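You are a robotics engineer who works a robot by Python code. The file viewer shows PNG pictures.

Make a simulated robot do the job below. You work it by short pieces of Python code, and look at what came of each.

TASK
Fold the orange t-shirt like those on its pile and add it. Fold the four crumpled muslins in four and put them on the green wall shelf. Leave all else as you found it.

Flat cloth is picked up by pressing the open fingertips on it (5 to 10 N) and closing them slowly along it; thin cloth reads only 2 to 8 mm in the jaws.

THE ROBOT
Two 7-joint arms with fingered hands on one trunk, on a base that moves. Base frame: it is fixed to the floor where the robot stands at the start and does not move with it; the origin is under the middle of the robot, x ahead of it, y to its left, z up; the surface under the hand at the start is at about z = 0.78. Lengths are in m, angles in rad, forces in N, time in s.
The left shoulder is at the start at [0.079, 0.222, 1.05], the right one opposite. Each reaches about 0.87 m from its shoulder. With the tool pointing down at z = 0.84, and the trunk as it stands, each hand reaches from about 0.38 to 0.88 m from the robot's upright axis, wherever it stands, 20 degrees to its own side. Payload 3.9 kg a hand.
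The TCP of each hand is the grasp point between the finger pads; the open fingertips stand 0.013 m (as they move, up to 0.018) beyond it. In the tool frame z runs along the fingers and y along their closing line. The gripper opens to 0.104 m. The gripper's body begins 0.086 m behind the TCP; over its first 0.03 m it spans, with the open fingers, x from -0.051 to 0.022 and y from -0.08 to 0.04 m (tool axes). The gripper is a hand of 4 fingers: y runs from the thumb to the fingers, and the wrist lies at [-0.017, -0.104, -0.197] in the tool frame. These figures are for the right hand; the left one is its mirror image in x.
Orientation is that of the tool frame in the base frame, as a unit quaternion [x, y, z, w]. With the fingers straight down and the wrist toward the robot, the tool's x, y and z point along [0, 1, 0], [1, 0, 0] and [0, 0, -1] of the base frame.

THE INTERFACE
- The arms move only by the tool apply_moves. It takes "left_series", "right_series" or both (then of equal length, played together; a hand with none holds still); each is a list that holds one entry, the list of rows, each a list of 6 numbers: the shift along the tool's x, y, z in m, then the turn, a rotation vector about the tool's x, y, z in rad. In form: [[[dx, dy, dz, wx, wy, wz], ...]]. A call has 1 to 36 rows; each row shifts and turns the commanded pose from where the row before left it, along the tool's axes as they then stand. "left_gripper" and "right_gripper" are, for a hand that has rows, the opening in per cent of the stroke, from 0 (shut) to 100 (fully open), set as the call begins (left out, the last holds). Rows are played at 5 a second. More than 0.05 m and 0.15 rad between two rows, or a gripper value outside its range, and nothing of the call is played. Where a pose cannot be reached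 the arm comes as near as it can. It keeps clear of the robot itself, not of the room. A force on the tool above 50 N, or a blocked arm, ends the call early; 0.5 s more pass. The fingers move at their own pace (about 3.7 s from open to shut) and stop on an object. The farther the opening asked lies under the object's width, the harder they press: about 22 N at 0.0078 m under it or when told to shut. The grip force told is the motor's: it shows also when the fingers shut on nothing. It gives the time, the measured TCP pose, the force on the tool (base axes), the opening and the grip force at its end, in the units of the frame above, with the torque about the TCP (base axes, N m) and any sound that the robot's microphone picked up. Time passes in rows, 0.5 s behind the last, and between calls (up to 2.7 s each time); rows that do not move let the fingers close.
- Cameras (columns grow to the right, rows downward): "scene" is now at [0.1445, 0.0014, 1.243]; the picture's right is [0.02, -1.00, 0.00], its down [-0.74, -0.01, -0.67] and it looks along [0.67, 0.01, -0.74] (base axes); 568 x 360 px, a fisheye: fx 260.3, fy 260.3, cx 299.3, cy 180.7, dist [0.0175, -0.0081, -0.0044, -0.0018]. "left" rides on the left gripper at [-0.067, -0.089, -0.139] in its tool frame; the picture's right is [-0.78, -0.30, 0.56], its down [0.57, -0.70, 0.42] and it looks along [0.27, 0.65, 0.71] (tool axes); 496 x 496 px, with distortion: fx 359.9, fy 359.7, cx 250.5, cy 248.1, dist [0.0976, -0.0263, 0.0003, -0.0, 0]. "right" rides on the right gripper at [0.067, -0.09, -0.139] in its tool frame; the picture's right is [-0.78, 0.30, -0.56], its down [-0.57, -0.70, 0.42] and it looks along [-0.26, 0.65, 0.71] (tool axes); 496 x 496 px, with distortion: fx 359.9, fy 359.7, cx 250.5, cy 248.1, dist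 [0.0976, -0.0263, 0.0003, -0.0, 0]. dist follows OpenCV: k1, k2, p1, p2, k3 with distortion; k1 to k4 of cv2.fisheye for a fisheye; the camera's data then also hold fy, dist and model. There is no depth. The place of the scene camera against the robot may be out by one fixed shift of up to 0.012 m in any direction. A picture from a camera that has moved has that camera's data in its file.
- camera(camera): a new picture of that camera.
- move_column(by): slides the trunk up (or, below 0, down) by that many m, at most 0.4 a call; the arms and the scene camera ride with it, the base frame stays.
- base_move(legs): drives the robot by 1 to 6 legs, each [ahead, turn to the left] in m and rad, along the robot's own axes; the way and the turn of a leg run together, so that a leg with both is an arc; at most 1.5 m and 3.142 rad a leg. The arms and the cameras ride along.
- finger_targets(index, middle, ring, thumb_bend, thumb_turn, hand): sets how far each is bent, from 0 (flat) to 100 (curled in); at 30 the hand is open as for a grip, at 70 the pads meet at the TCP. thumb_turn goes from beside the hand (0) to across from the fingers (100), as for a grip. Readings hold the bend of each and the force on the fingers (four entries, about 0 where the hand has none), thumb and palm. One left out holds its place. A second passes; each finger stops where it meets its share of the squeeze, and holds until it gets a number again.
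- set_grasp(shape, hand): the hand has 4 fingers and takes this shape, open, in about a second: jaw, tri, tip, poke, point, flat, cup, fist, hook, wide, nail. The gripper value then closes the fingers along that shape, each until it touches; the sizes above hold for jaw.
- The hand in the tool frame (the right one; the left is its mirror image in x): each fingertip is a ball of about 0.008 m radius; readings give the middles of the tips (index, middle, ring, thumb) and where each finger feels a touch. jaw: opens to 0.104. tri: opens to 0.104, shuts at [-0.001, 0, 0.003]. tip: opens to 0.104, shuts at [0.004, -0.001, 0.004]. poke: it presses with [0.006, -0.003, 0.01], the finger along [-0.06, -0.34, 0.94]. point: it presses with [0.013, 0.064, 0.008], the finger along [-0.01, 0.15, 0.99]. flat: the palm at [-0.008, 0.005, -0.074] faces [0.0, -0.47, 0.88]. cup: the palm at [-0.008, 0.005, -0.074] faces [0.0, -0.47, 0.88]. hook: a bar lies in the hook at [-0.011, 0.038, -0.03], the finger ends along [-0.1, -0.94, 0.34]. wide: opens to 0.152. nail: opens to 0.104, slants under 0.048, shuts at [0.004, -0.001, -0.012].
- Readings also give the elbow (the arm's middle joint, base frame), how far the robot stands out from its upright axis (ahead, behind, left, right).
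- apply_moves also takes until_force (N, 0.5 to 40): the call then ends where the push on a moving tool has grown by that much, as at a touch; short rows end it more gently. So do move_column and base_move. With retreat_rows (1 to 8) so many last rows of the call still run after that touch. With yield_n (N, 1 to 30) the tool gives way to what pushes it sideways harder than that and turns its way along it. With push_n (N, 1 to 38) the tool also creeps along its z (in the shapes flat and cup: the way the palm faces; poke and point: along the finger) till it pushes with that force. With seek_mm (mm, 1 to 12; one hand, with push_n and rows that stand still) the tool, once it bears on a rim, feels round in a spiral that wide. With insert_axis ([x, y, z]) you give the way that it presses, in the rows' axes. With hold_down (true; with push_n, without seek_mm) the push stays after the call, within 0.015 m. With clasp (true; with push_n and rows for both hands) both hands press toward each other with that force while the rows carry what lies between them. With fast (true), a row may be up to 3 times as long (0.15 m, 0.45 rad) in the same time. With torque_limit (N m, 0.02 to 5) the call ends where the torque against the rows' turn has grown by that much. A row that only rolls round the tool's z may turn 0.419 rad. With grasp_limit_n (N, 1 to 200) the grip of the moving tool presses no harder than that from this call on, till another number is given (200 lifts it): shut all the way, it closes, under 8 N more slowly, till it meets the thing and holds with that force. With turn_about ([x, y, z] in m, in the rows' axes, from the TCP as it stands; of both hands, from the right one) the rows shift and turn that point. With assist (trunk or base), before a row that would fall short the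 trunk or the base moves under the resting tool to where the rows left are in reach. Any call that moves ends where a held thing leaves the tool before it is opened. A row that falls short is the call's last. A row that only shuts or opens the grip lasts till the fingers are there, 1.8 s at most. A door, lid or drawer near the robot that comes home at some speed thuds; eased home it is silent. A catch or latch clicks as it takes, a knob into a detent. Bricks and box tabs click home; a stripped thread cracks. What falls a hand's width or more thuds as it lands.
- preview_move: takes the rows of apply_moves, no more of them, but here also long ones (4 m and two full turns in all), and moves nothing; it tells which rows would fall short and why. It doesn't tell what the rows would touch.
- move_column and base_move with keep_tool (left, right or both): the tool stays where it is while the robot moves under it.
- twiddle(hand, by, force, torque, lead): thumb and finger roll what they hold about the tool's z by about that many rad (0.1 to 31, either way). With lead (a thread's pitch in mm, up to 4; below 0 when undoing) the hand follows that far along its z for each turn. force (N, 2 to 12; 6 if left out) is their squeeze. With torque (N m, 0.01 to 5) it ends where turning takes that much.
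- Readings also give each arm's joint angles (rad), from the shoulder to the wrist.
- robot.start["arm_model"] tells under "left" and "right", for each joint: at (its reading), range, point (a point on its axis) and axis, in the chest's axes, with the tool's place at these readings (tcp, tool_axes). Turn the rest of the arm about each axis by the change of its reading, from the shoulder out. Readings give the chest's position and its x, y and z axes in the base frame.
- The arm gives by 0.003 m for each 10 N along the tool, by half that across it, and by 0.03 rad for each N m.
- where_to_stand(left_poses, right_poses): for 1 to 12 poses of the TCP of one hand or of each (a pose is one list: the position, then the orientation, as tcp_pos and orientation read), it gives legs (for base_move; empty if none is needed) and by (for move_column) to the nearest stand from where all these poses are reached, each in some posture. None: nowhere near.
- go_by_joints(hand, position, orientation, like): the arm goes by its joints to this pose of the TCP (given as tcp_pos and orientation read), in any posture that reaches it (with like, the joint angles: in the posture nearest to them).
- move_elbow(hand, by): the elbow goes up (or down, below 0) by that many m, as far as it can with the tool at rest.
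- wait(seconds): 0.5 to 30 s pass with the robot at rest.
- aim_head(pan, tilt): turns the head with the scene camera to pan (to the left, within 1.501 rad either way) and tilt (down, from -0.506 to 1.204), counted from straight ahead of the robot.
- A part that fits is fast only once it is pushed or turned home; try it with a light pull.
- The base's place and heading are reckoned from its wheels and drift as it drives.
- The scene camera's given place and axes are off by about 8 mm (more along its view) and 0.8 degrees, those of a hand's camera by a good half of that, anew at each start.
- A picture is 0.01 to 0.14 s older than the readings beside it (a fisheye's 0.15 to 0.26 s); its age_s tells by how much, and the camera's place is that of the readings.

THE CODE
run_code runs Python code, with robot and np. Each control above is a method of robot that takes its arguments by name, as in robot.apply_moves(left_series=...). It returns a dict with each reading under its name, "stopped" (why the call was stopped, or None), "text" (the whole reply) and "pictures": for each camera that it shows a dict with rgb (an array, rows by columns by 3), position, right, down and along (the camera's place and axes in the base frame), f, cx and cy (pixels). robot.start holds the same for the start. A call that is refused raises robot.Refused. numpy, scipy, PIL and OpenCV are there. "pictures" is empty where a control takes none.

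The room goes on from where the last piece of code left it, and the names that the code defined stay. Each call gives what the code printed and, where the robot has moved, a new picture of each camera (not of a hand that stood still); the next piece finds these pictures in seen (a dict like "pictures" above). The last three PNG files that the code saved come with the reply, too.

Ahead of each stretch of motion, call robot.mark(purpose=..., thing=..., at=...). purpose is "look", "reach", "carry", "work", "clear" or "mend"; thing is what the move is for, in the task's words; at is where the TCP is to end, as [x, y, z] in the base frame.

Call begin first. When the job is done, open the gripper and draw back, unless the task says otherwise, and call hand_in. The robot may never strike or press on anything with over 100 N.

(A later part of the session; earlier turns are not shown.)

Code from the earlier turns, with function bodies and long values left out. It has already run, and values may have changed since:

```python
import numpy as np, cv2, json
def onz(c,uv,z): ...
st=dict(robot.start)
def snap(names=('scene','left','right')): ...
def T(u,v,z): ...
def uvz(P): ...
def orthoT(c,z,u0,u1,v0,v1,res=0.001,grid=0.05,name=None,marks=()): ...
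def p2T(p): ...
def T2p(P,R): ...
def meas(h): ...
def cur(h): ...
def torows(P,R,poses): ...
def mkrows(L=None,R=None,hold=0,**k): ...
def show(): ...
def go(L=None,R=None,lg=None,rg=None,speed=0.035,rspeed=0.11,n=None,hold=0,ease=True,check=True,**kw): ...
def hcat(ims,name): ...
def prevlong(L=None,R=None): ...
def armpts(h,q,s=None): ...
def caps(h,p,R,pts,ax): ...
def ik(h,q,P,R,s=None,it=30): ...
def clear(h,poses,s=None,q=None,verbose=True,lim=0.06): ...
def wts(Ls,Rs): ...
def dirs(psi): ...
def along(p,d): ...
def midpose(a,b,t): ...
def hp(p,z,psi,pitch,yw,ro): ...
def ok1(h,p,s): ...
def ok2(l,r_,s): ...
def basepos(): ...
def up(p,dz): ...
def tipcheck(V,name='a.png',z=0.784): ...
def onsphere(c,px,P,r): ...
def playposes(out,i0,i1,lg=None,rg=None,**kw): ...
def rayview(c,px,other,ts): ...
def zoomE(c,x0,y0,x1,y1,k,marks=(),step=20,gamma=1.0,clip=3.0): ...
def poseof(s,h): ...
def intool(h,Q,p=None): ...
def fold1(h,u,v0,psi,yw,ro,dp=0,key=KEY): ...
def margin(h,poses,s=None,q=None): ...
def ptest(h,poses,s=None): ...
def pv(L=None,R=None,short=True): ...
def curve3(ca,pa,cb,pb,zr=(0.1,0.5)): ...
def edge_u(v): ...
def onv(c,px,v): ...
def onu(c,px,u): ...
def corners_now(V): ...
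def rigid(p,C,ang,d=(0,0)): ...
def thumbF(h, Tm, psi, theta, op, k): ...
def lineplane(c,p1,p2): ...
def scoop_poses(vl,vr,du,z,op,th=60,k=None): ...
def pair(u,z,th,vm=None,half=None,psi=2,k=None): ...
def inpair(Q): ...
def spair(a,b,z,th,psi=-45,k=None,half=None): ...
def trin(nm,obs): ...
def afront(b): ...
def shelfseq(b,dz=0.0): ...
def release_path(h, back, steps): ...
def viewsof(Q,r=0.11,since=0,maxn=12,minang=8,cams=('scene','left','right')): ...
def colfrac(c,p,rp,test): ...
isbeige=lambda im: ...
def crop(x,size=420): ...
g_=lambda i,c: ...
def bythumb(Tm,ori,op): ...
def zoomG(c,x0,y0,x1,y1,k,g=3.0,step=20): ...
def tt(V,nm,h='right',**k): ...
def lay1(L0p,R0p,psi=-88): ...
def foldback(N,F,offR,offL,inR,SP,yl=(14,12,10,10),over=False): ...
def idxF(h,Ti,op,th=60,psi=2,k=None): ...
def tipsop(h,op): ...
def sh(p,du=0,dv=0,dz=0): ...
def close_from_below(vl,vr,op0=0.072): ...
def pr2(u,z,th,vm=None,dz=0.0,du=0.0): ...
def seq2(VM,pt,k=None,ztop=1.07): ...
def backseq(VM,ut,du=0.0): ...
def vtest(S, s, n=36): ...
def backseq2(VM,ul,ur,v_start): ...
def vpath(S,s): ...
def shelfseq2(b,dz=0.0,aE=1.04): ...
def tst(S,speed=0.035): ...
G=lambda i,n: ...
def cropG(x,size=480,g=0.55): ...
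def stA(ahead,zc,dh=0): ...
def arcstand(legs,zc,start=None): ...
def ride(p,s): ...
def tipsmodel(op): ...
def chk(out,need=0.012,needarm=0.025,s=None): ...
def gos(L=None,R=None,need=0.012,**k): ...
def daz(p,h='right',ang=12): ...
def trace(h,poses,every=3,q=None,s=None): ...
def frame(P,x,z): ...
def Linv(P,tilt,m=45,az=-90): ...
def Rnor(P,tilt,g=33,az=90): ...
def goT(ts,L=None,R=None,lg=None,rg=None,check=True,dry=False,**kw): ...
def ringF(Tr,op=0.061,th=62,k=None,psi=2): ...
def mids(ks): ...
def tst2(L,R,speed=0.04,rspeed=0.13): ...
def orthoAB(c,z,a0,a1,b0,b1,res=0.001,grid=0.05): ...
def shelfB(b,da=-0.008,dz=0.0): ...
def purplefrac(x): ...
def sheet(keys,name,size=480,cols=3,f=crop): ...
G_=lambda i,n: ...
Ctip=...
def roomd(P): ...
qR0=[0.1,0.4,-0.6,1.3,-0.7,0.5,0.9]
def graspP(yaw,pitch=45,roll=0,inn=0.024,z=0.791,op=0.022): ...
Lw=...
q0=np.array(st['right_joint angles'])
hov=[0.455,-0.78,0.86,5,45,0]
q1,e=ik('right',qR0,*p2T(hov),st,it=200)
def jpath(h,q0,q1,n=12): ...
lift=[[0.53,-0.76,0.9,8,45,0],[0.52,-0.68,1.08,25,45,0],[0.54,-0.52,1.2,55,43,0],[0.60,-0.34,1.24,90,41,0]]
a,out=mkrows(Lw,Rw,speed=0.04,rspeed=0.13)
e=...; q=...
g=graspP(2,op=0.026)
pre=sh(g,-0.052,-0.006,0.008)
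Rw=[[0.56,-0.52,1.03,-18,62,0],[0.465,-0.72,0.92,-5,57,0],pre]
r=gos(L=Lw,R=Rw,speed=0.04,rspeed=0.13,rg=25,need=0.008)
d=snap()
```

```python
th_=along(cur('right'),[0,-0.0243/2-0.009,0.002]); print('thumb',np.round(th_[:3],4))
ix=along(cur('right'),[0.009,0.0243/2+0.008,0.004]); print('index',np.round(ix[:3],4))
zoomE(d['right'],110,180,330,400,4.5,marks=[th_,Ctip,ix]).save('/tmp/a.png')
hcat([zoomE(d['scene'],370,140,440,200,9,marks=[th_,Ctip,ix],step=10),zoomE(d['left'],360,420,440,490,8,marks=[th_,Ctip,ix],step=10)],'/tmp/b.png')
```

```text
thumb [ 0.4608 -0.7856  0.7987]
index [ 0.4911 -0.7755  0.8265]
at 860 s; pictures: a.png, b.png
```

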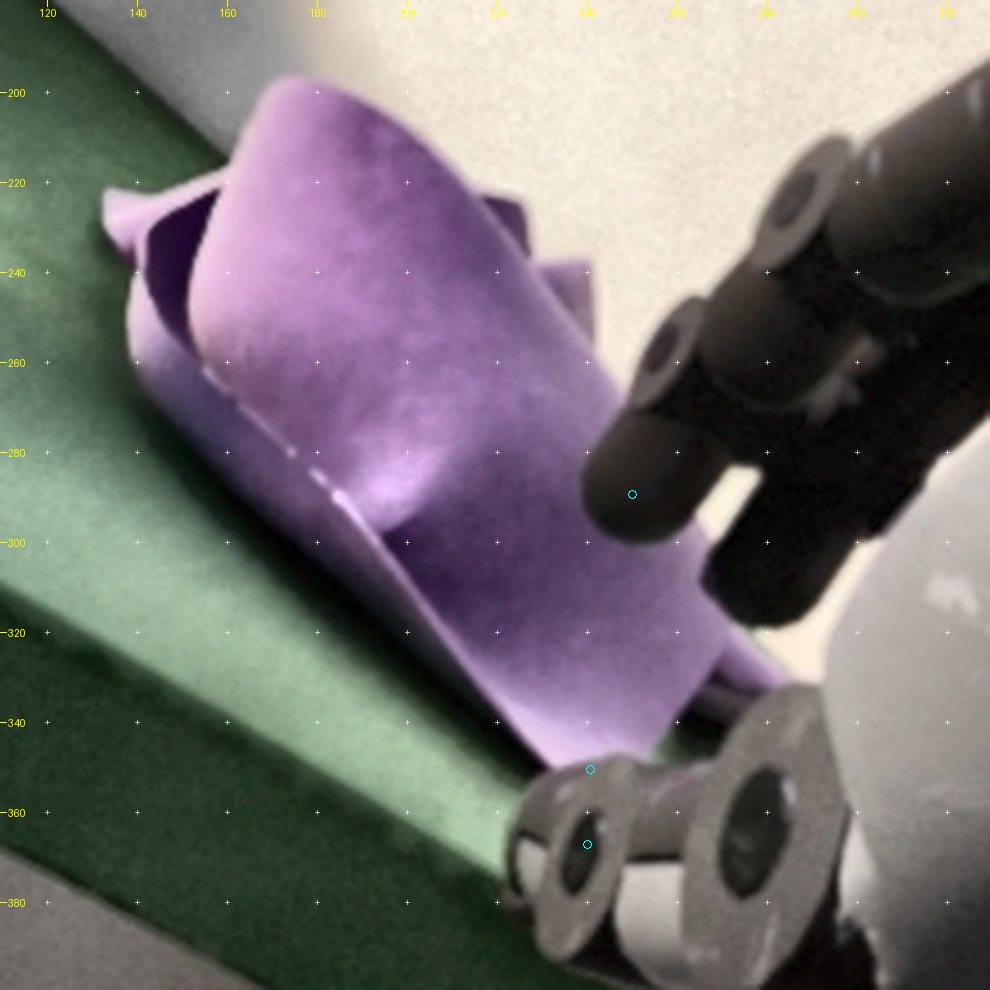

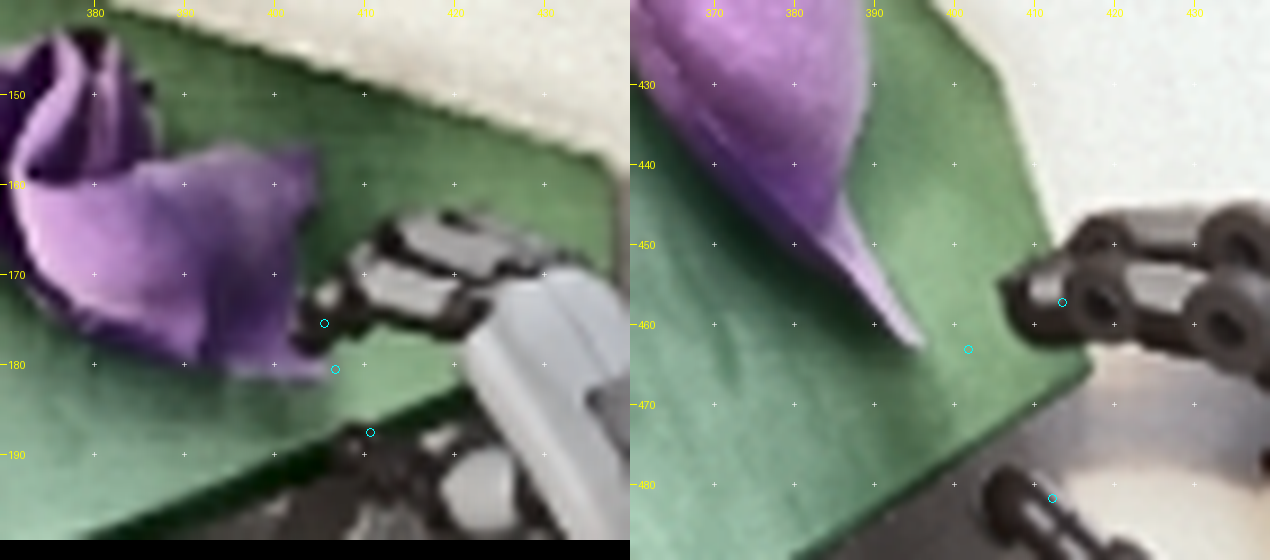

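```python
Q1=trin('tip',[(d['right'],(241,361)),(d['left'],(396+5.5,463+0.5)),(d['scene'],(405.5+2.5,181.5-0.5))])
Q2=trin('tip',[(d['right'],(241,361)),(d['left'],(396+5.5,463+0.5))])
Q3=trin('tip',[(d['right'],(241,361)),(d['scene'],(405.5+2.5,181.5-0.5))])
# table's top front edge in the right camera, on the plane u=edge
for px in [(110,308),(170,342),(220,371),(370,405),(425,455)]: print(px,np.round(onu(d['right'],px,0.467),4))
for px in [(110,355),(175,400)]: print('under',px,np.round(onu(d['right'],px,0.467),4))
for Q,e in curve3(d['right'],[(160,266),(185,290),(205,313),(220,333),(232,348)],d['scene'],np.array([(372,168),(377,175),(384,178),(392,180),(405.5,181.5)])+[2.5,-0.5],zr=(0.15,0.4)): print('left hem',np.round(Q,4),round(e,1))
```

```text
tip [ 0.49  -0.797  0.792] ab [ 0.91  -0.217] [[2.8, -0.6], [-0.2, 0.6], [-0.4, 0.0]]
tip [ 0.49  -0.797  0.792] ab [ 0.91  -0.217] [[1.6, -1.5], [-0.5, 0.4]]
tip [ 0.489 -0.797  0.792] ab [ 0.91  -0.218] [[2.3, -0.0], [-0.3, 0.2]]
(110, 308) [ 0.467  -0.7219  0.7871]
(170, 342) [ 0.467  -0.7529  0.7884]
(220, 371) [ 0.467  -0.7813  0.7895]
(370, 405) [ 0.467  -0.8575  0.818 ]
(425, 455) [ 0.467  -0.902   0.8132]
under (110, 355) [ 0.467  -0.7346  0.7689]
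under (175, 400) [ 0.467  -0.7722  0.7662]
left hem [ 0.5207 -0.7312  0.8019] 0.0
left hem [ 0.5058 -0.7497  0.8022] 0.0
left hem [ 0.4999 -0.7657  0.7993] 0.0
left hem [ 0.4968 -0.7789  0.7956] 0.0
left hem [ 0.4939 -0.789   0.7932] 0.0
at 860 s; pictures: none, as the robot has not moved
```

```python
def byfing(F,ori,op): return np.array(along(list(F)+list(ori),[0.001,-(op/2+0.008),-0.004]))
ori=(0,36,0)
w1=byfing((0.494,-0.783,0.835),(1,41,0),0.05); w2=byfing((0.522,-0.783,0.828),ori,0.08); w3=byfing((0.528,-0.783,0.806),ori,0.085)
for w,op in((w1,0.05),(w2,0.08),(w3,0.085)): print(np.round(w,3),np.round(along(w,[0,-op/2-0.009,0.002])[:3],3))
w0=bythumb((0.449,-0.785,0.80),(2,44,0),0.03)
out=goT([0.4,1.1,2.2,2.8],R=[w0,w1,w2,w3],dry=True); print(chk(out,0.005))
r=goT([0.4,1.1,2.2,2.8],R=[w0,w1,w2,w3],rg=82)
print(r['stopped'])
w4=byfing((0.528,-0.783,0.786),ori,0.085)
r=go(R=[w4],speed=0.004,ease=False,until_force=2.5); print(r['stopped']); show(); d=snap()
print('fingers',np.round(along(cur('right'),[-0.001,st['right_opening']/2+0.008,0.004])[:3],4))
```

```text
[ 0.466 -0.782  0.816  1.    41.     0.   ] [ 0.442 -0.783  0.793]
[ 0.481 -0.782  0.803  0.    36.    -0.   ] [ 0.442 -0.782  0.773]
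[ 0.485 -0.782  0.78   0.    36.    -0.   ] [ 0.444 -0.782  0.748]
['every row is in reach']
[]
None
STOPPED: stopped in row 5 (right hand): the force on the tool changed by as much as was asked; the commanded pose now lies on the row's line, as far along as the tool got
stopped in row 5 (right hand): the force on the tool changed by as much as was asked; the commanded pose now lies on the row's line, as far along as the tool got
left [  0.5501  -0.1104   0.9792  -4.797   -0.165  -84.9427] F [1.3, -0.3, 1.0] open 0.0348 grip 0.1 ff [0.1, 0.1, 0.0, 0.1, 0.0, 0.1] elb [0.132 0.187 1.053] q [-0.621, 0.918, 0.407, 2.068, 2.456, -0.641, 0.068]
right [ 0.485  -0.7823  0.7664  0.1286 36.2671 -0.0247] F [0.6, -0.4, 1.4] open 0.0881 grip 0.0 ff [0.0, 0.0, 0.0, 0.1, 0.1, 0.1] elb [-0.009 -0.739  1.049] q [0.286, 1.079, -0.815, 1.553, 1.464, 0.182, -0.377]
clock 864.9 chest [0.1023, -0.2292, 1.19] base [0.1034, -0.2296, -0.022]
fingers [ 0.5293 -0.7832  0.794 ]
at 865 s; pictures: scene, right
```

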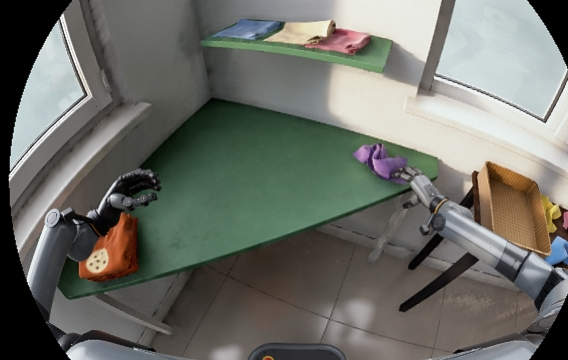

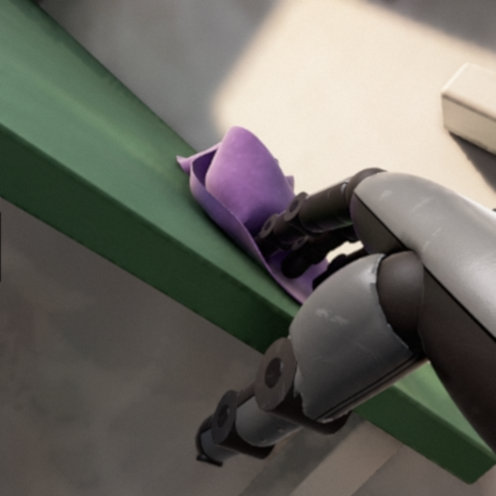

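```python
c_=np.array(cur('right'))
R_=[sh(c_,-0.004,0.001,-0.0012),sh(c_,-0.03,0.007,-0.0013),sh(c_,-0.053,0.012,-0.0013)]
out=goT([0.4,1.4,2.4],R=R_,dry=True); bad=chk(out,0.008); print(bad)
if not bad:
    r=goT([0.4,1.4,2.4],R=R_,until_force=10); print(r['stopped']); show(); d=snap()
    th_=along(cur('right'),[0,-st['right_opening']/2-0.009,0.002]); ix=along(cur('right'),[0.011,st['right_opening']/2+0.008,0.004])
    hcat([zoomE(d['scene'],370,150,440,210,8,marks=[th_,ix],step=10),zoomE(d['left'],370,420,450,496,7,marks=[th_,ix],step=10)],'/tmp/b.png')
    zoomE(d['right'],160,130,380,350,4,marks=[th_,ix]).save('/tmp/a.png')
```

```text
['every row is in reach']
[('right', 'basket', -0.001, 'wrist', 11)]
at 865 s; pictures: scene
```

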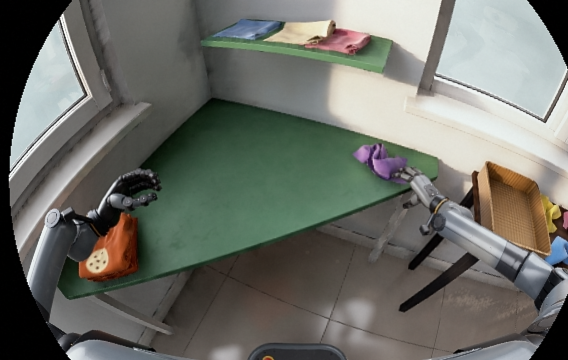

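```python
R_=[sh(c_,-0.004,0.004,-0.0012),sh(c_,-0.028,0.03,-0.0014),sh(c_,-0.055,0.06,-0.0016)]
out=goT([0.4,1.4,2.4],R=R_,dry=True); bad=chk(out,0.008); print(bad)
if not bad:
    r=goT([0.4,1.4,2.4],R=R_,until_force=10); print(r['stopped']); show(); d=snap()
    th_=along(cur('right'),[0,-st['right_opening']/2-0.009,0.002]); ix=along(cur('right'),[0.011,st['right_opening']/2+0.008,0.004])
    hcat([zoomE(d['scene'],355,150,425,210,8,marks=[th_,ix],step=10),zoomE(d['left'],360,420,440,496,7,marks=[th_,ix],step=10)],'/tmp/b.png')
    zoomE(d['right'],160,130,380,350,4,marks=[th_,ix]).save('/tmp/a.png')
```

```text
['every row is in reach']
[]
None
left [  0.55    -0.1103   0.9792  -4.797   -0.165  -84.9427] F [1.2, -0.2, 0.9] open 0.0348 grip 0.0 ff [0.0, 0.0, 0.0, 0.0, 0.1, 0.0] elb [0.132 0.187 1.053] q [-0.621, 0.918, 0.407, 2.068, 2.456, -0.641, 0.068]
right [ 0.4293 -0.7224  0.7654 -0.0229 36.3382 -0.0743] F [0.1, -0.6, 2.8] open 0.0885 grip 0.0 ff [0.0, 0.0, 0.1, 0.1, 0.0, 0.0] elb [-0.051 -0.747  1.076] q [0.145, 1.22, -0.792, 1.845, 1.963, 0.291, -0.867]
clock 868.8 chest [0.1022, -0.229, 1.1901] base [0.1034, -0.2296, -0.022]
at 869 s; pictures: scene, right, b.png, a.png
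```

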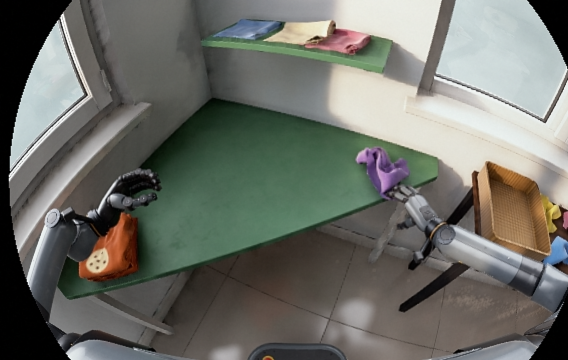

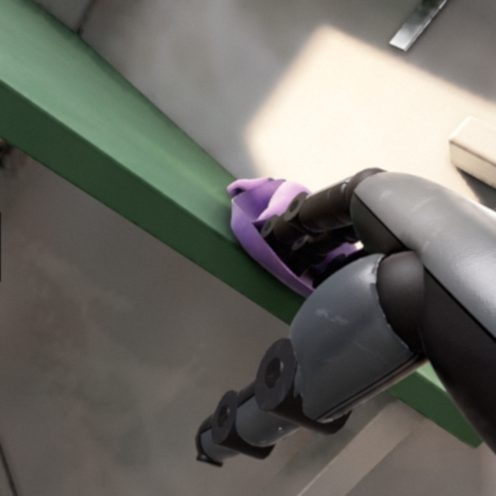

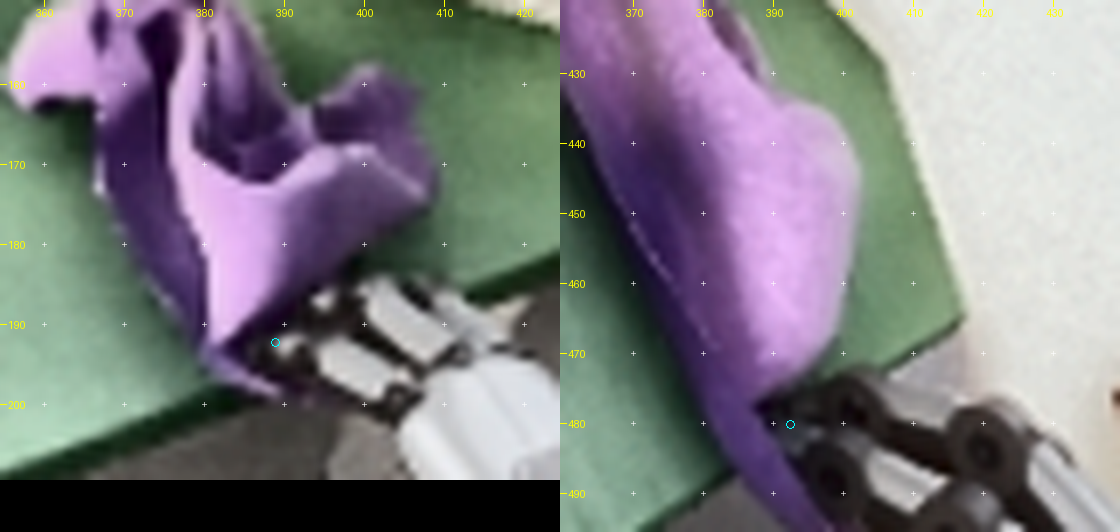

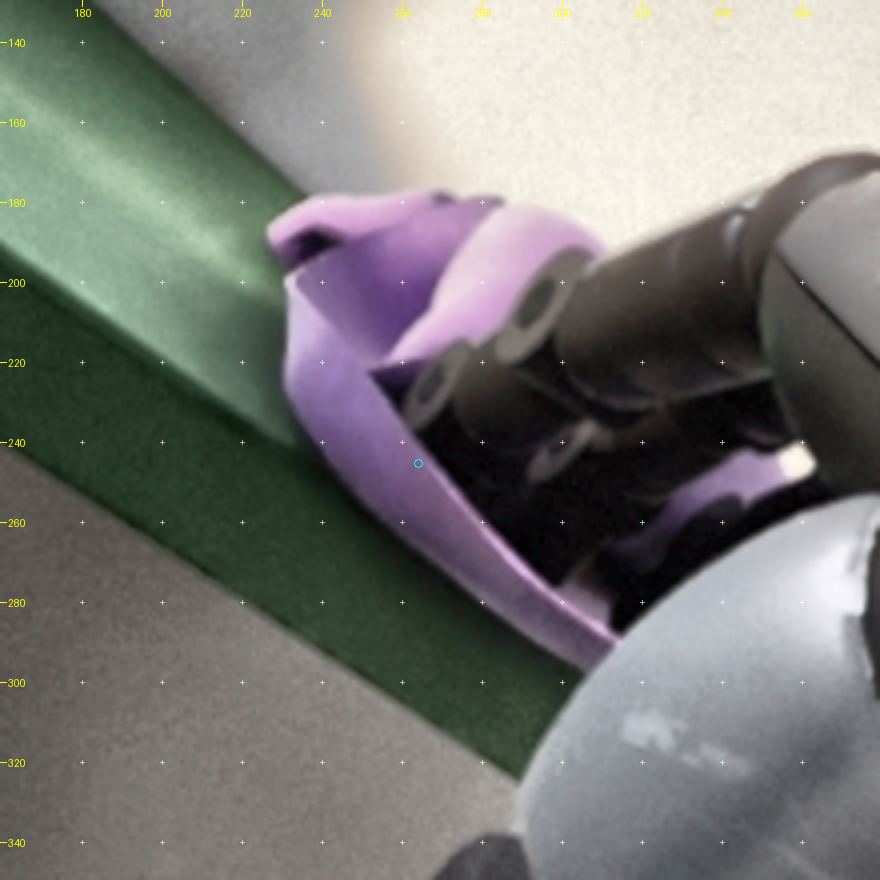

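```python
t0=along(cur('right'),[0,-st['right_opening']/2-0.009,0.002]); print(np.round(t0[:3],4))
R_=[bythumb((0.408,-0.724,0.748),(2,42,0),0.072),bythumb((0.431,-0.727,0.761),(6,48,0),0.05),bythumb((0.448,-0.728,0.771),(10,52,0),0.03)]
out=goT([0.6,1.4,2.2],R=R_,dry=True); bad=chk(out,0.008); print(bad)
if not bad:
    r=goT([0.6,1.4,2.2],R=R_,rg=29); print(r['stopped']); show(); d=snap()
    th_=along(cur('right'),[0,-st['right_opening']/2-0.009,0.002]); ix=along(cur('right'),[0.009,st['right_opening']/2+0.008,0.004])
    hcat([zoomE(d['scene'],355,150,425,215,8,marks=[th_,ix],step=10),zoomE(d['left'],360,420,440,496,7,marks=[th_,ix],step=10)],'/tmp/b.png')
    zoomE(d['right'],140,200,360,420,4,marks=[th_,ix]).save('/tmp/a.png')
```

```text
[ 0.3876 -0.7224  0.7322]
['every row is in reach']
[]
None
left [  0.5504  -0.1107   0.9791  -4.8598  -0.2009 -84.7671] F [1.3, -0.4, 0.6] open 0.0348 grip 0.0 ff [0.1, 0.0, 0.1, 0.1, 0.0, 0.1] elb [0.131 0.188 1.053] q [-0.621, 0.918, 0.408, 2.068, 2.456, -0.641, 0.068]
right [ 0.4619 -0.7262  0.7898  9.9213 51.3308  0.2501] F [0.3, -0.3, 0.1] open 0.0279 grip 0.1 ff [0.0, 0.1, 0.0, 0.0, 0.0, 0.1] elb [-0.018 -0.742  1.056] q [0.281, 1.129, -1.038, 1.571, 1.044, 0.641, -0.009]
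clock 871.5 chest [0.1027, -0.2294, 1.1899] base [0.1034, -0.2296, -0.022]
at 872 s; pictures: scene, right, b.png, a.png
```

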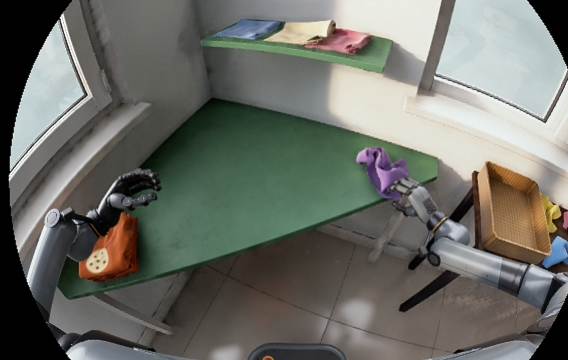

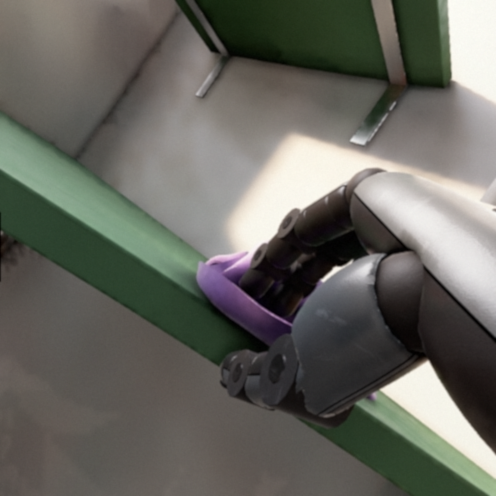

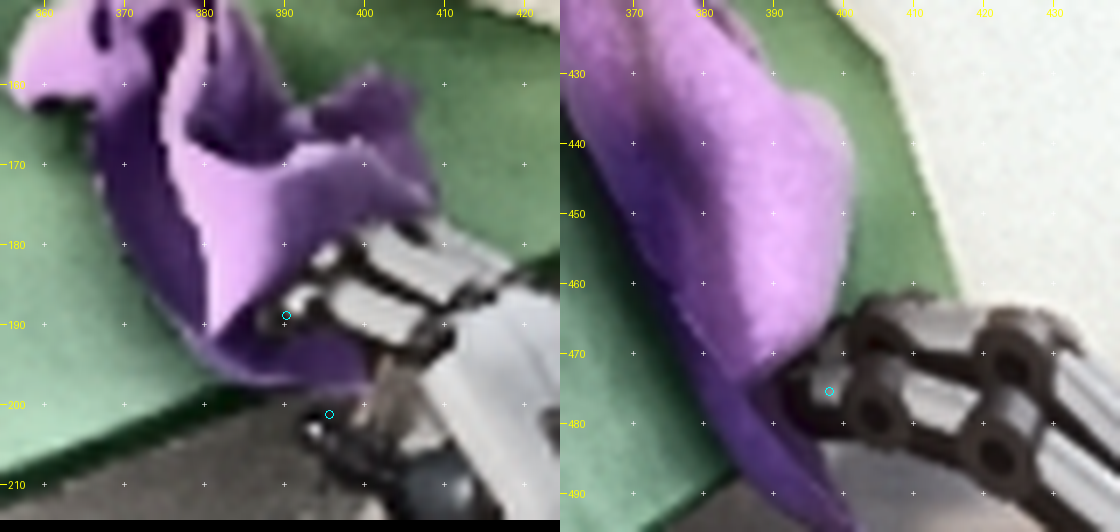

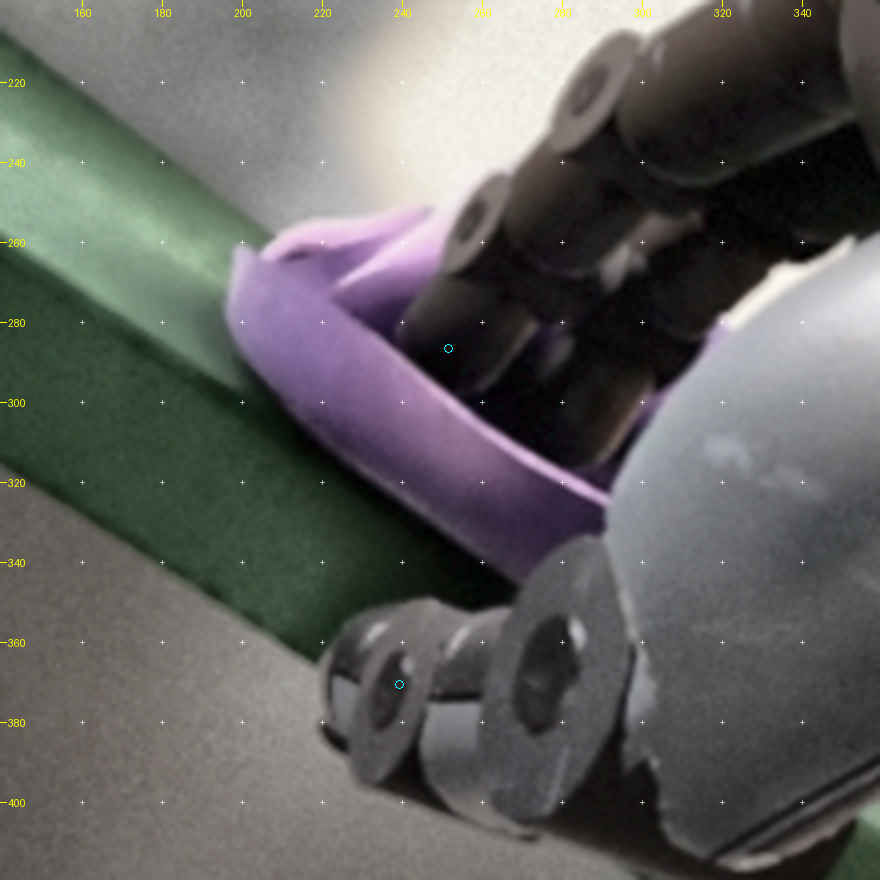

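```python
off=np.array([2.3,-0.8])
for Q,e in curve3(d['right'],[(215,271),(235,286),(255,302),(275,315),(290,323)],d['scene'],np.array([(372,182),(376,189),(380,193.5),(385,196.5),(392,197.5),(401,198)])+off,zr=(0.12,0.4)): print('left hem',np.round(Q,4),round(e,1))
for z in(0.79,0.80,0.81): print('tip',np.round(uvz(onz(d['scene'],np.array([[401,198.]])+off,z)[0]),4))
for px in [(150,266),(190,293)]: print('edge',np.round(uvz(onz(d['right'],np.array([px],float),0.785)[0]),4), np.round(onu(d['right'],px,0.467),4))
print(np.round(th_[:3],4),np.round(ix[:3],4))
orthoT(d['scene'],0.80,0.40,0.60,-0.84,-0.64,res=0.0003,grid=0.02,name='/tmp/o.png')
```

```text
left hem [ 0.4641 -0.6925  0.8006] 0.0
left hem [ 0.4548 -0.7042  0.8009] 0.0
left hem [ 0.4488 -0.7156  0.8006] 0.0
left hem [ 0.4434 -0.7256  0.8014] 0.0
left hem [ 0.4391 -0.7321  0.8027] 0.0
tip [ 0.4434 -0.7466  0.79  ]
tip [ 0.4384 -0.739   0.8   ]
tip [ 0.4334 -0.7314  0.81  ]
edge [ 0.4582 -0.6657  0.785 ] [ 0.467  -0.6648  0.7837]
edge [ 0.4602 -0.6888  0.785 ] [ 0.467 -0.689  0.784]
[ 0.4493 -0.7284  0.7706] [ 0.4769 -0.7144  0.8045]
at 872 s; pictures: o.png
```

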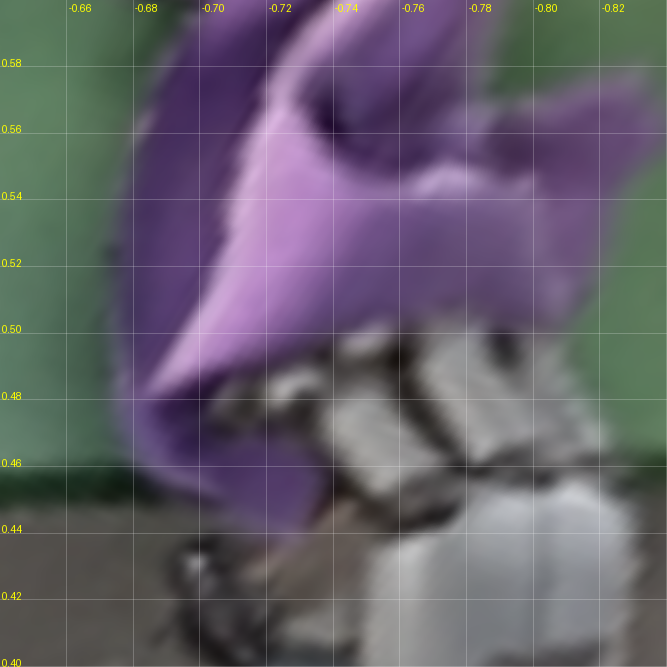

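```python
R_=[bythumb((0.455,-0.728,0.780),(12,51,0),0.014),bythumb((0.4575,-0.7275,0.787),(13,50,0),0.0),bythumb((0.4575,-0.7275,0.789),(13,50,0),0.0)]
out=goT([0.6,1.2,1.8],R=R_,dry=True); bad=chk(out,0.005); print(bad)
if not bad:
    r=goT([0.6,1.2,1.8],R=R_,rg=0); print(r['stopped']); show(); d=snap()
    zoomE(d['right'],140,200,360,420,4).save('/tmp/a.png'); zoomE(d['scene'],355,150,425,215,8,step=10).save('/tmp/b.png')
```

```text
['every row is in reach']
[]
None
left [  0.5502  -0.1105   0.9791  -4.8598  -0.2009 -84.7671] F [1.2, -0.3, 0.7] open 0.0348 grip 0.1 ff [0.0, 0.0, 0.1, 0.0, 0.0, 0.0] elb [0.133 0.187 1.053] q [-0.621, 0.918, 0.408, 2.068, 2.456, -0.641, 0.068]
right [ 0.4622 -0.7265  0.7973 13.1139 50.432  -0.4527] F [0.3, -0.3, 0.0] open 0.0 grip 22.2 ff [0.0, 0.2, 0.1, 0.0, 0.0, 0.0] elb [-0.015 -0.748  1.066] q [0.318, 1.161, -1.077, 1.567, 0.991, 0.646, 0.061]
clock 873.6 chest [0.1025, -0.2293, 1.1899] base [0.1034, -0.2296, -0.022]
at 874 s; pictures: scene, right, a.png, b.png
```

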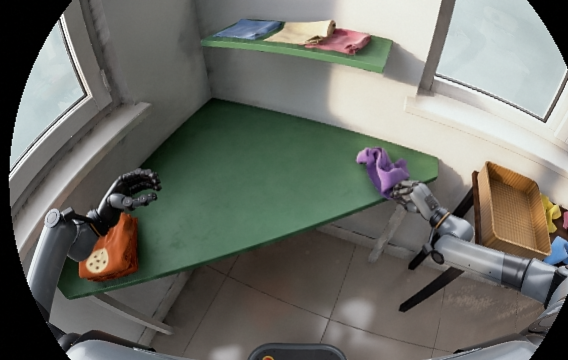

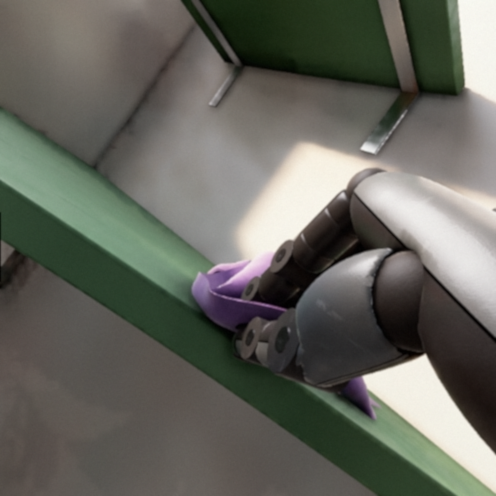

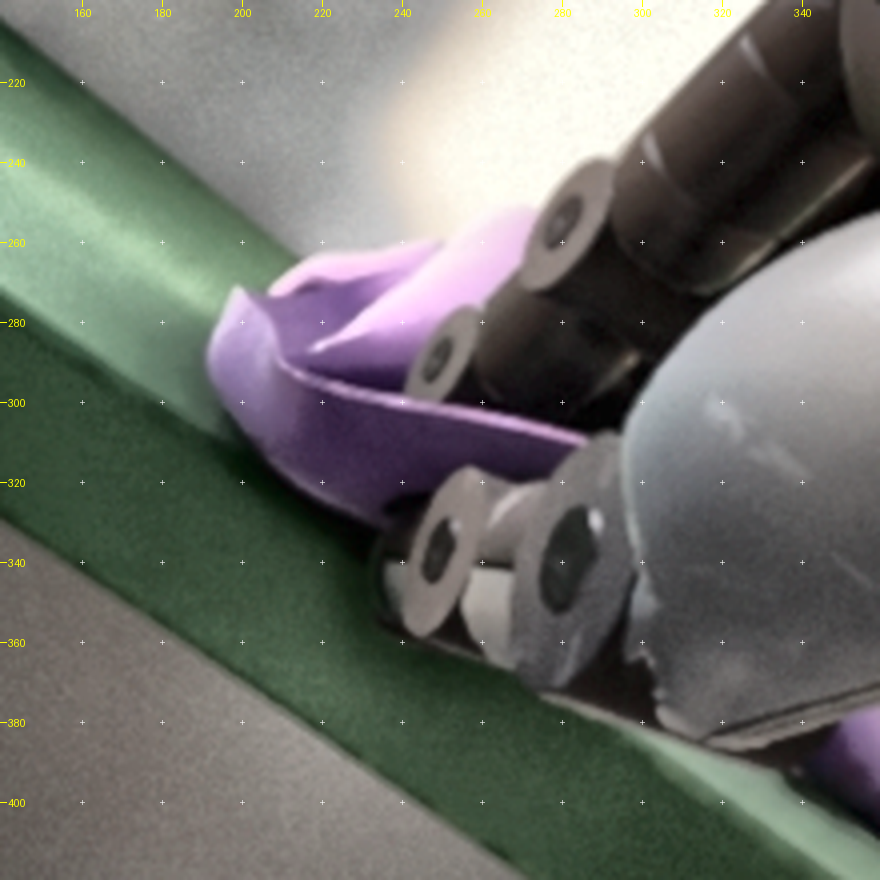

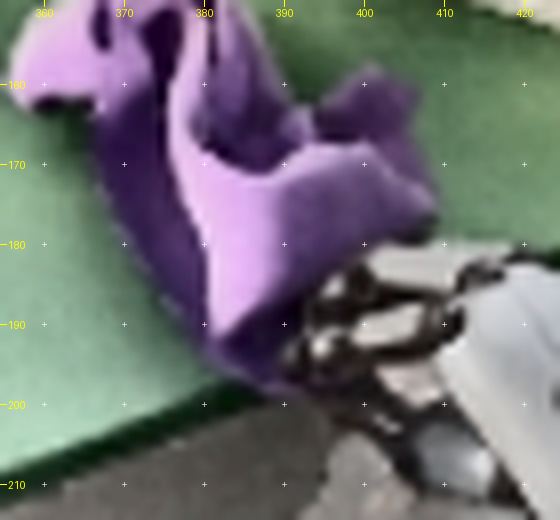

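```python
for P_ in((0.55,-0.36),(0.58,-0.30),(0.55,-0.25)):
    print(P_)
    for yl in(15,-10,-35,-60,-80,-100):
        p=[P_[0],P_[1],0.965,yl,0,-85]; f_=dirs(yl)[0]
        pre_=sh(p,-0.06*f_[0],-0.06*f_[1],0)
        t=robot.preview_move(left_series=[torows(*meas('left'),[pre_,p])])['text']
        print('  ',yl,'ok' if 'every row' in t else t[:150],margin('left',[pre_,p]))
for yr in(0,30,60,90):
    H_=[0.56,-0.38,1.24,yr,41,0]
    path_=[[0.48,-0.715,0.87,13,47,0],[0.485,-0.66,1.02,13+(yr-13)*0.2,44,0],[0.50,-0.53,1.17,13+(yr-13)*0.6,42,0],H_]
    a,out=mkrows(None,path_,speed=0.04); print(yr,[l[:120] for l in robot.preview_move(**a)['text'].split('\n') if 'fingertips' not in l],chk(out))
```

```text
(0.55, -0.36)
   15 ok (np.float64(0.0), np.float64(0.1), np.float64(0.11))
   -10 ok (np.float64(0.0), np.float64(0.19), np.float64(0.101))
   -35 ok (np.float64(0.0), np.float64(0.51), np.float64(0.088))
   -60 ok (np.float64(0.0), np.float64(0.48), np.float64(0.091))
   -80 ok (np.float64(0.0), np.float64(0.23), np.float64(0.101))
   -100 left hand would fall short: row 1, 2 (row 1: joint 6 at its end (1 is at the shoulder); short by 0.021 m and 0.192 rad; the last pose is in reach with (np.float64(0.038), np.float64(0.01), np.float64(0.113))
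(0.58, -0.3)
   15 ok (np.float64(0.0), np.float64(0.1), np.float64(0.101))
   -10 ok (np.float64(0.0), np.float64(0.27), np.float64(0.062))
   -35 ok (np.float64(0.0), np.float64(0.45), np.float64(0.038))
   -60 ok (np.float64(0.0), np.float64(0.45), np.float64(0.051))
   -80 ok (np.float64(0.0), np.float64(0.05), np.float64(0.101))
   -100 left hand would fall short: row 1, 2 (row 1: joint 6 at its end (1 is at the shoulder); short by 0.026 m and 0.314 rad; no clear posture reaches the l (np.float64(0.056), np.float64(0.01), np.float64(0.126))
(0.55, -0.25)
   15 ok (np.float64(0.0), np.float64(0.02), np.float64(0.091))
   -10 ok (np.float64(0.0), np.float64(0.21), np.float64(0.03))
   -35 ok (np.float64(0.0), np.float64(0.42), np.float64(0.015))
   -60 ok (np.float64(0.0), np.float64(0.41), np.float64(0.019))
   -80 ok (np.float64(0.0), np.float64(0.06), np.float64(0.063))
   -100 left hand would fall short: row 1, 2 (row 1: joint 6 at its end (1 is at the shoulder); short by 0.013 m and 0.262 rad; no clear posture reaches the l (np.float64(0.039), np.float64(0.01), np.float64(0.107))
0 ['every row is in reach'] []
30 ['every row is in reach'] []
60 ['every row is in reach'] []
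90 ['every row is in reach'] []
at 874 s; pictures: scene
```

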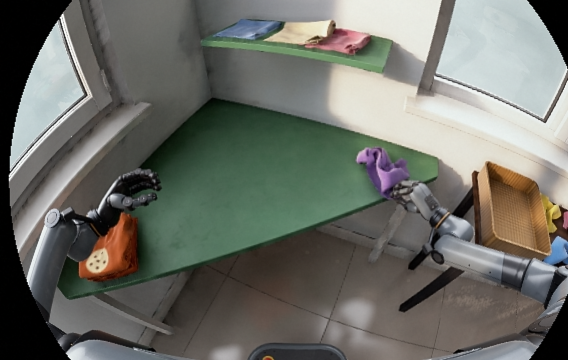

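```python
H_=[0.58,-0.38,1.24,45,41,0]
path_=[[0.48,-0.715,0.87,13,47,0],[0.485,-0.66,1.02,20,44,0],[0.505,-0.53,1.17,33,42,0],H_]
robot.mark(purpose='work',thing='purple muslin',at=list(T(*H_[:3])))
r=gos(R=path_,speed=0.035); print(r['stopped']); show()
d=snap()
zoomE(d['scene'],200,0,360,200,4.5,step=10).save('/tmp/a.png')
```

```text
None
left [  0.5502  -0.1106   0.9791  -4.8598  -0.2009 -84.7671] F [1.3, -0.4, 0.9] open 0.0348 grip 0.1 ff [0.0, 0.1, 0.0, 0.1, 0.0, 0.1] elb [0.132 0.188 1.053] q [-0.623, 0.918, 0.408, 2.068, 2.456, -0.639, 0.068]
right [ 0.5814 -0.3803  1.2406 44.4681 40.8784  0.6599] F [0.0, -0.2, -0.3] open 0.0 grip 21.6 ff [0.1, 0.0, 0.0, 0.1, 0.0, 0.0] elb [ 0.141 -0.711  1.35 ] q [1.974, 1.152, -1.782, 1.96, 0.958, 0.12, 1.019]
clock 878.1 chest [0.1025, -0.2294, 1.1897] base [0.1034, -0.2296, -0.022]
at 878 s; pictures: scene, right, a.png
```

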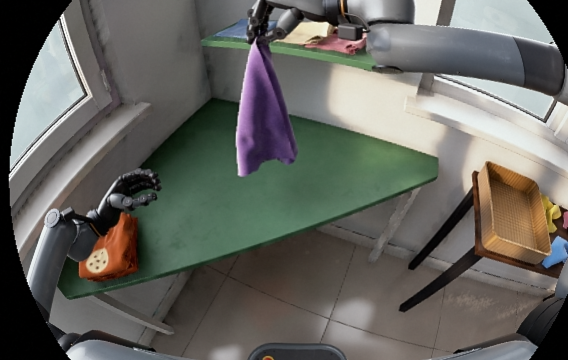

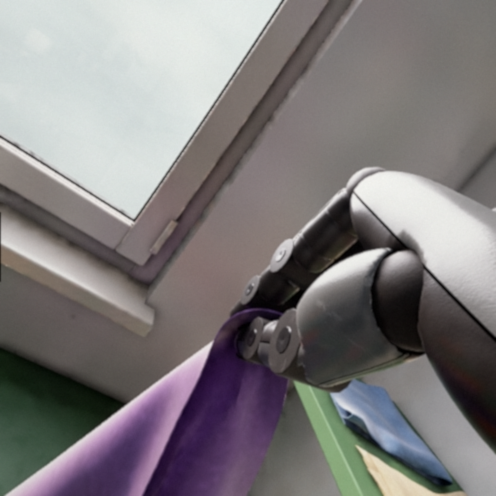

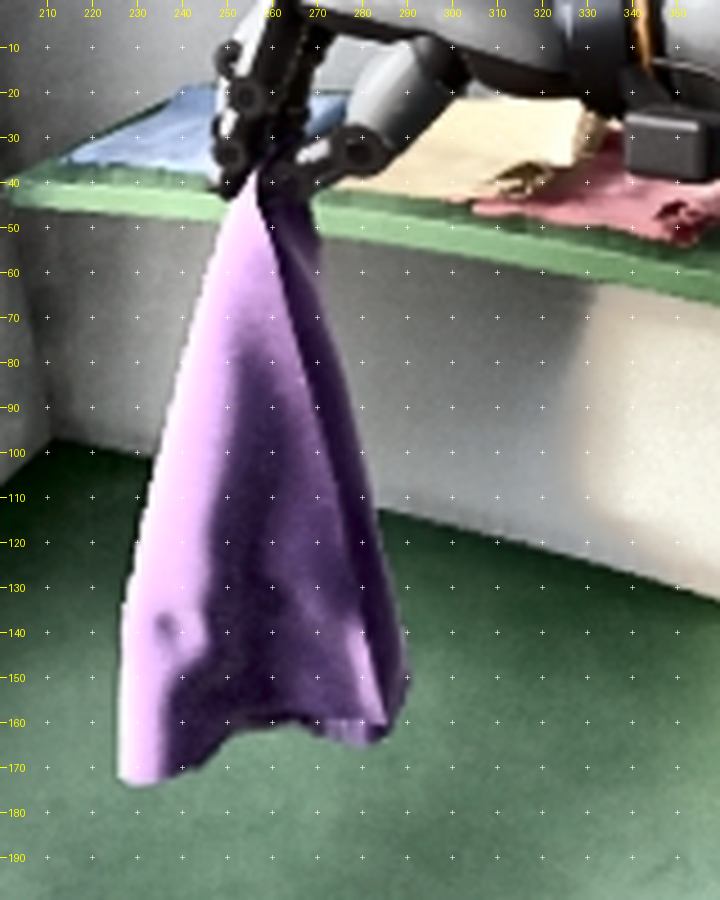

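```python
d=snap(); d2=snap()
hcat([zoomE(d['scene'],200,10,330,200,4.5,step=10),zoomE(d2['scene'],200,10,330,200,4.5,step=10)],'/tmp/a.png')
zoomE(d2['left'],0,0,496,496,2).save('/tmp/b.png')
zoomE(d2['right'],0,250,330,496,3).save('/tmp/c.png')
```

```text
at 881 s; pictures: a.png, b.png, c.png
```

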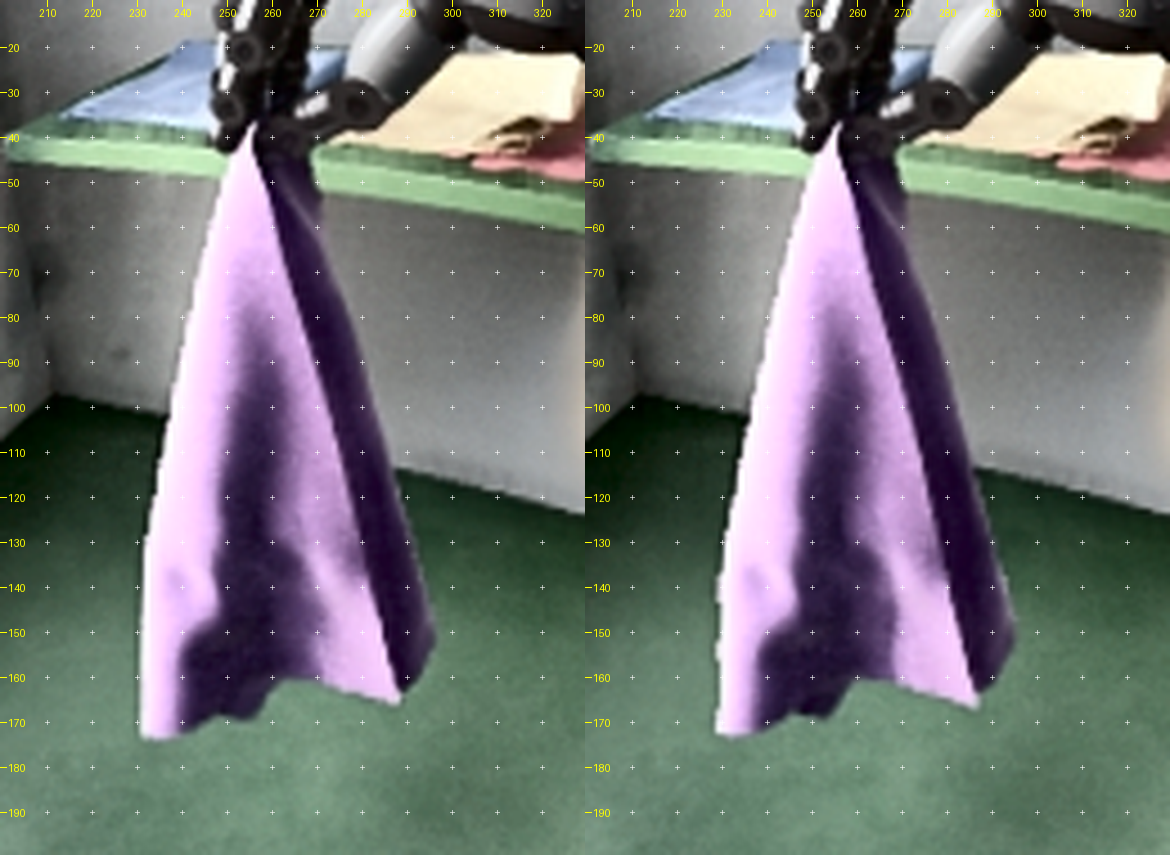

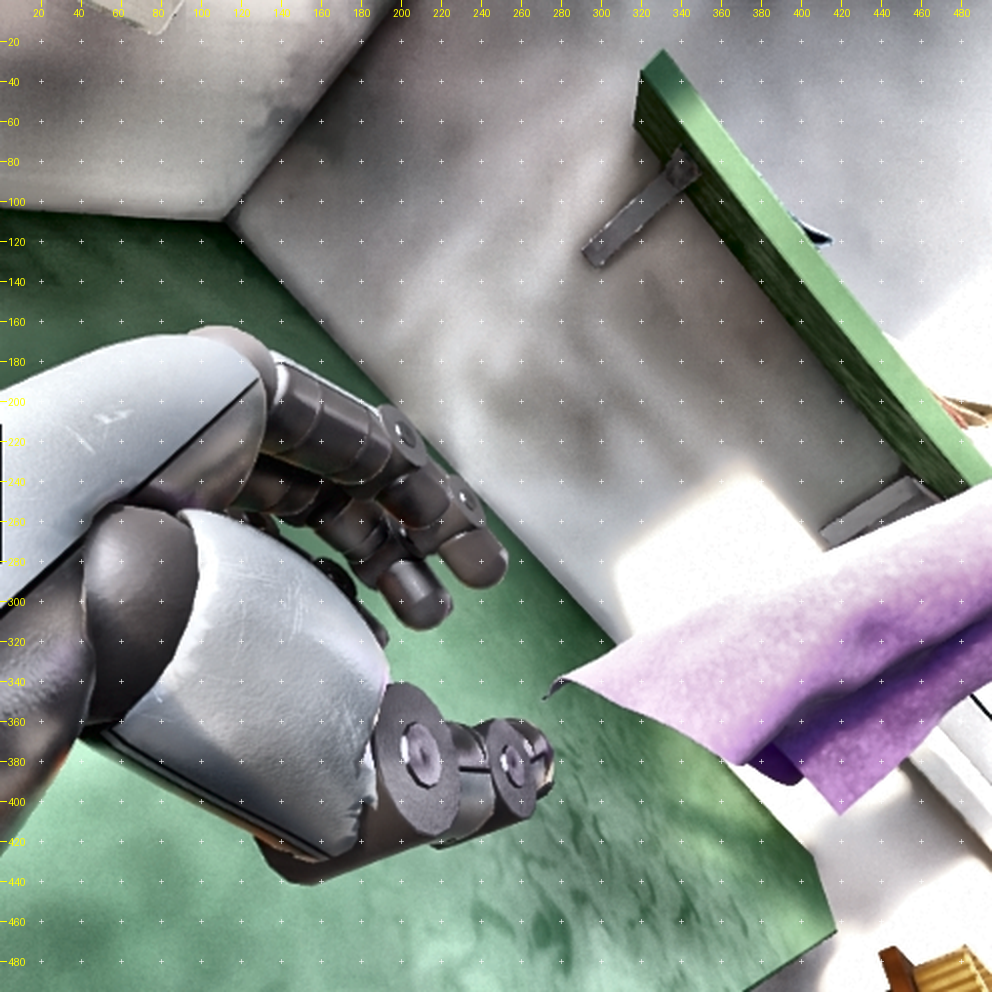

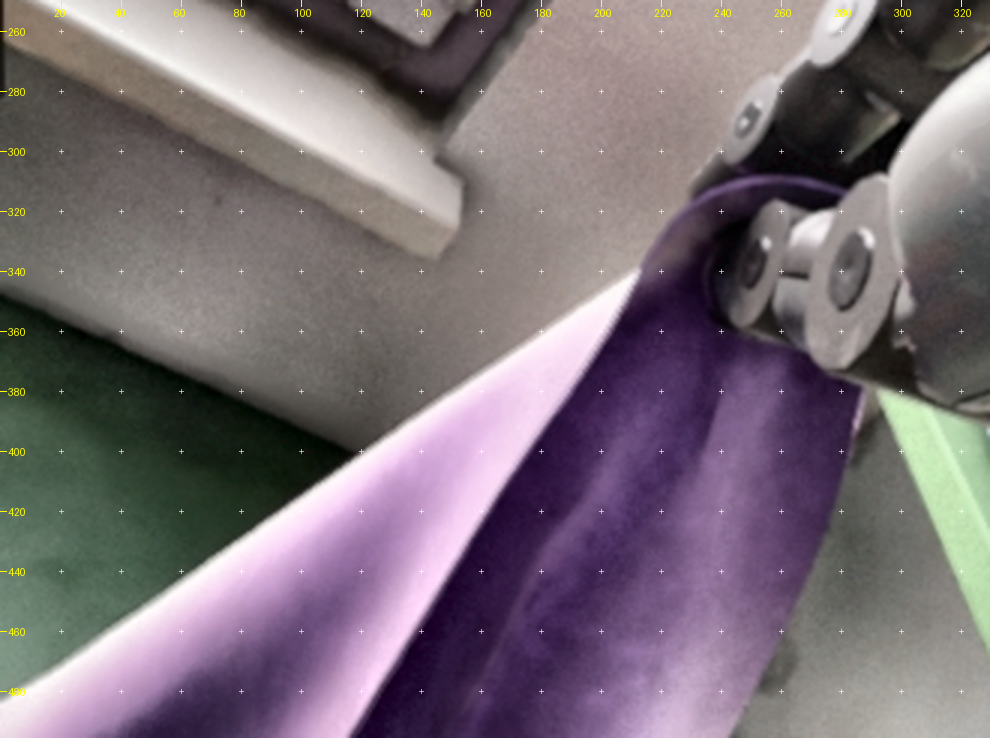

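```python
d=snap()
zoomE(d['scene'],215,110,315,190,9,step=10).save('/tmp/a.png')
zoomE(d['left'],260,230,496,430,4,step=10).save('/tmp/b.png')
```

```text
at 884 s; pictures: a.png, b.png
```

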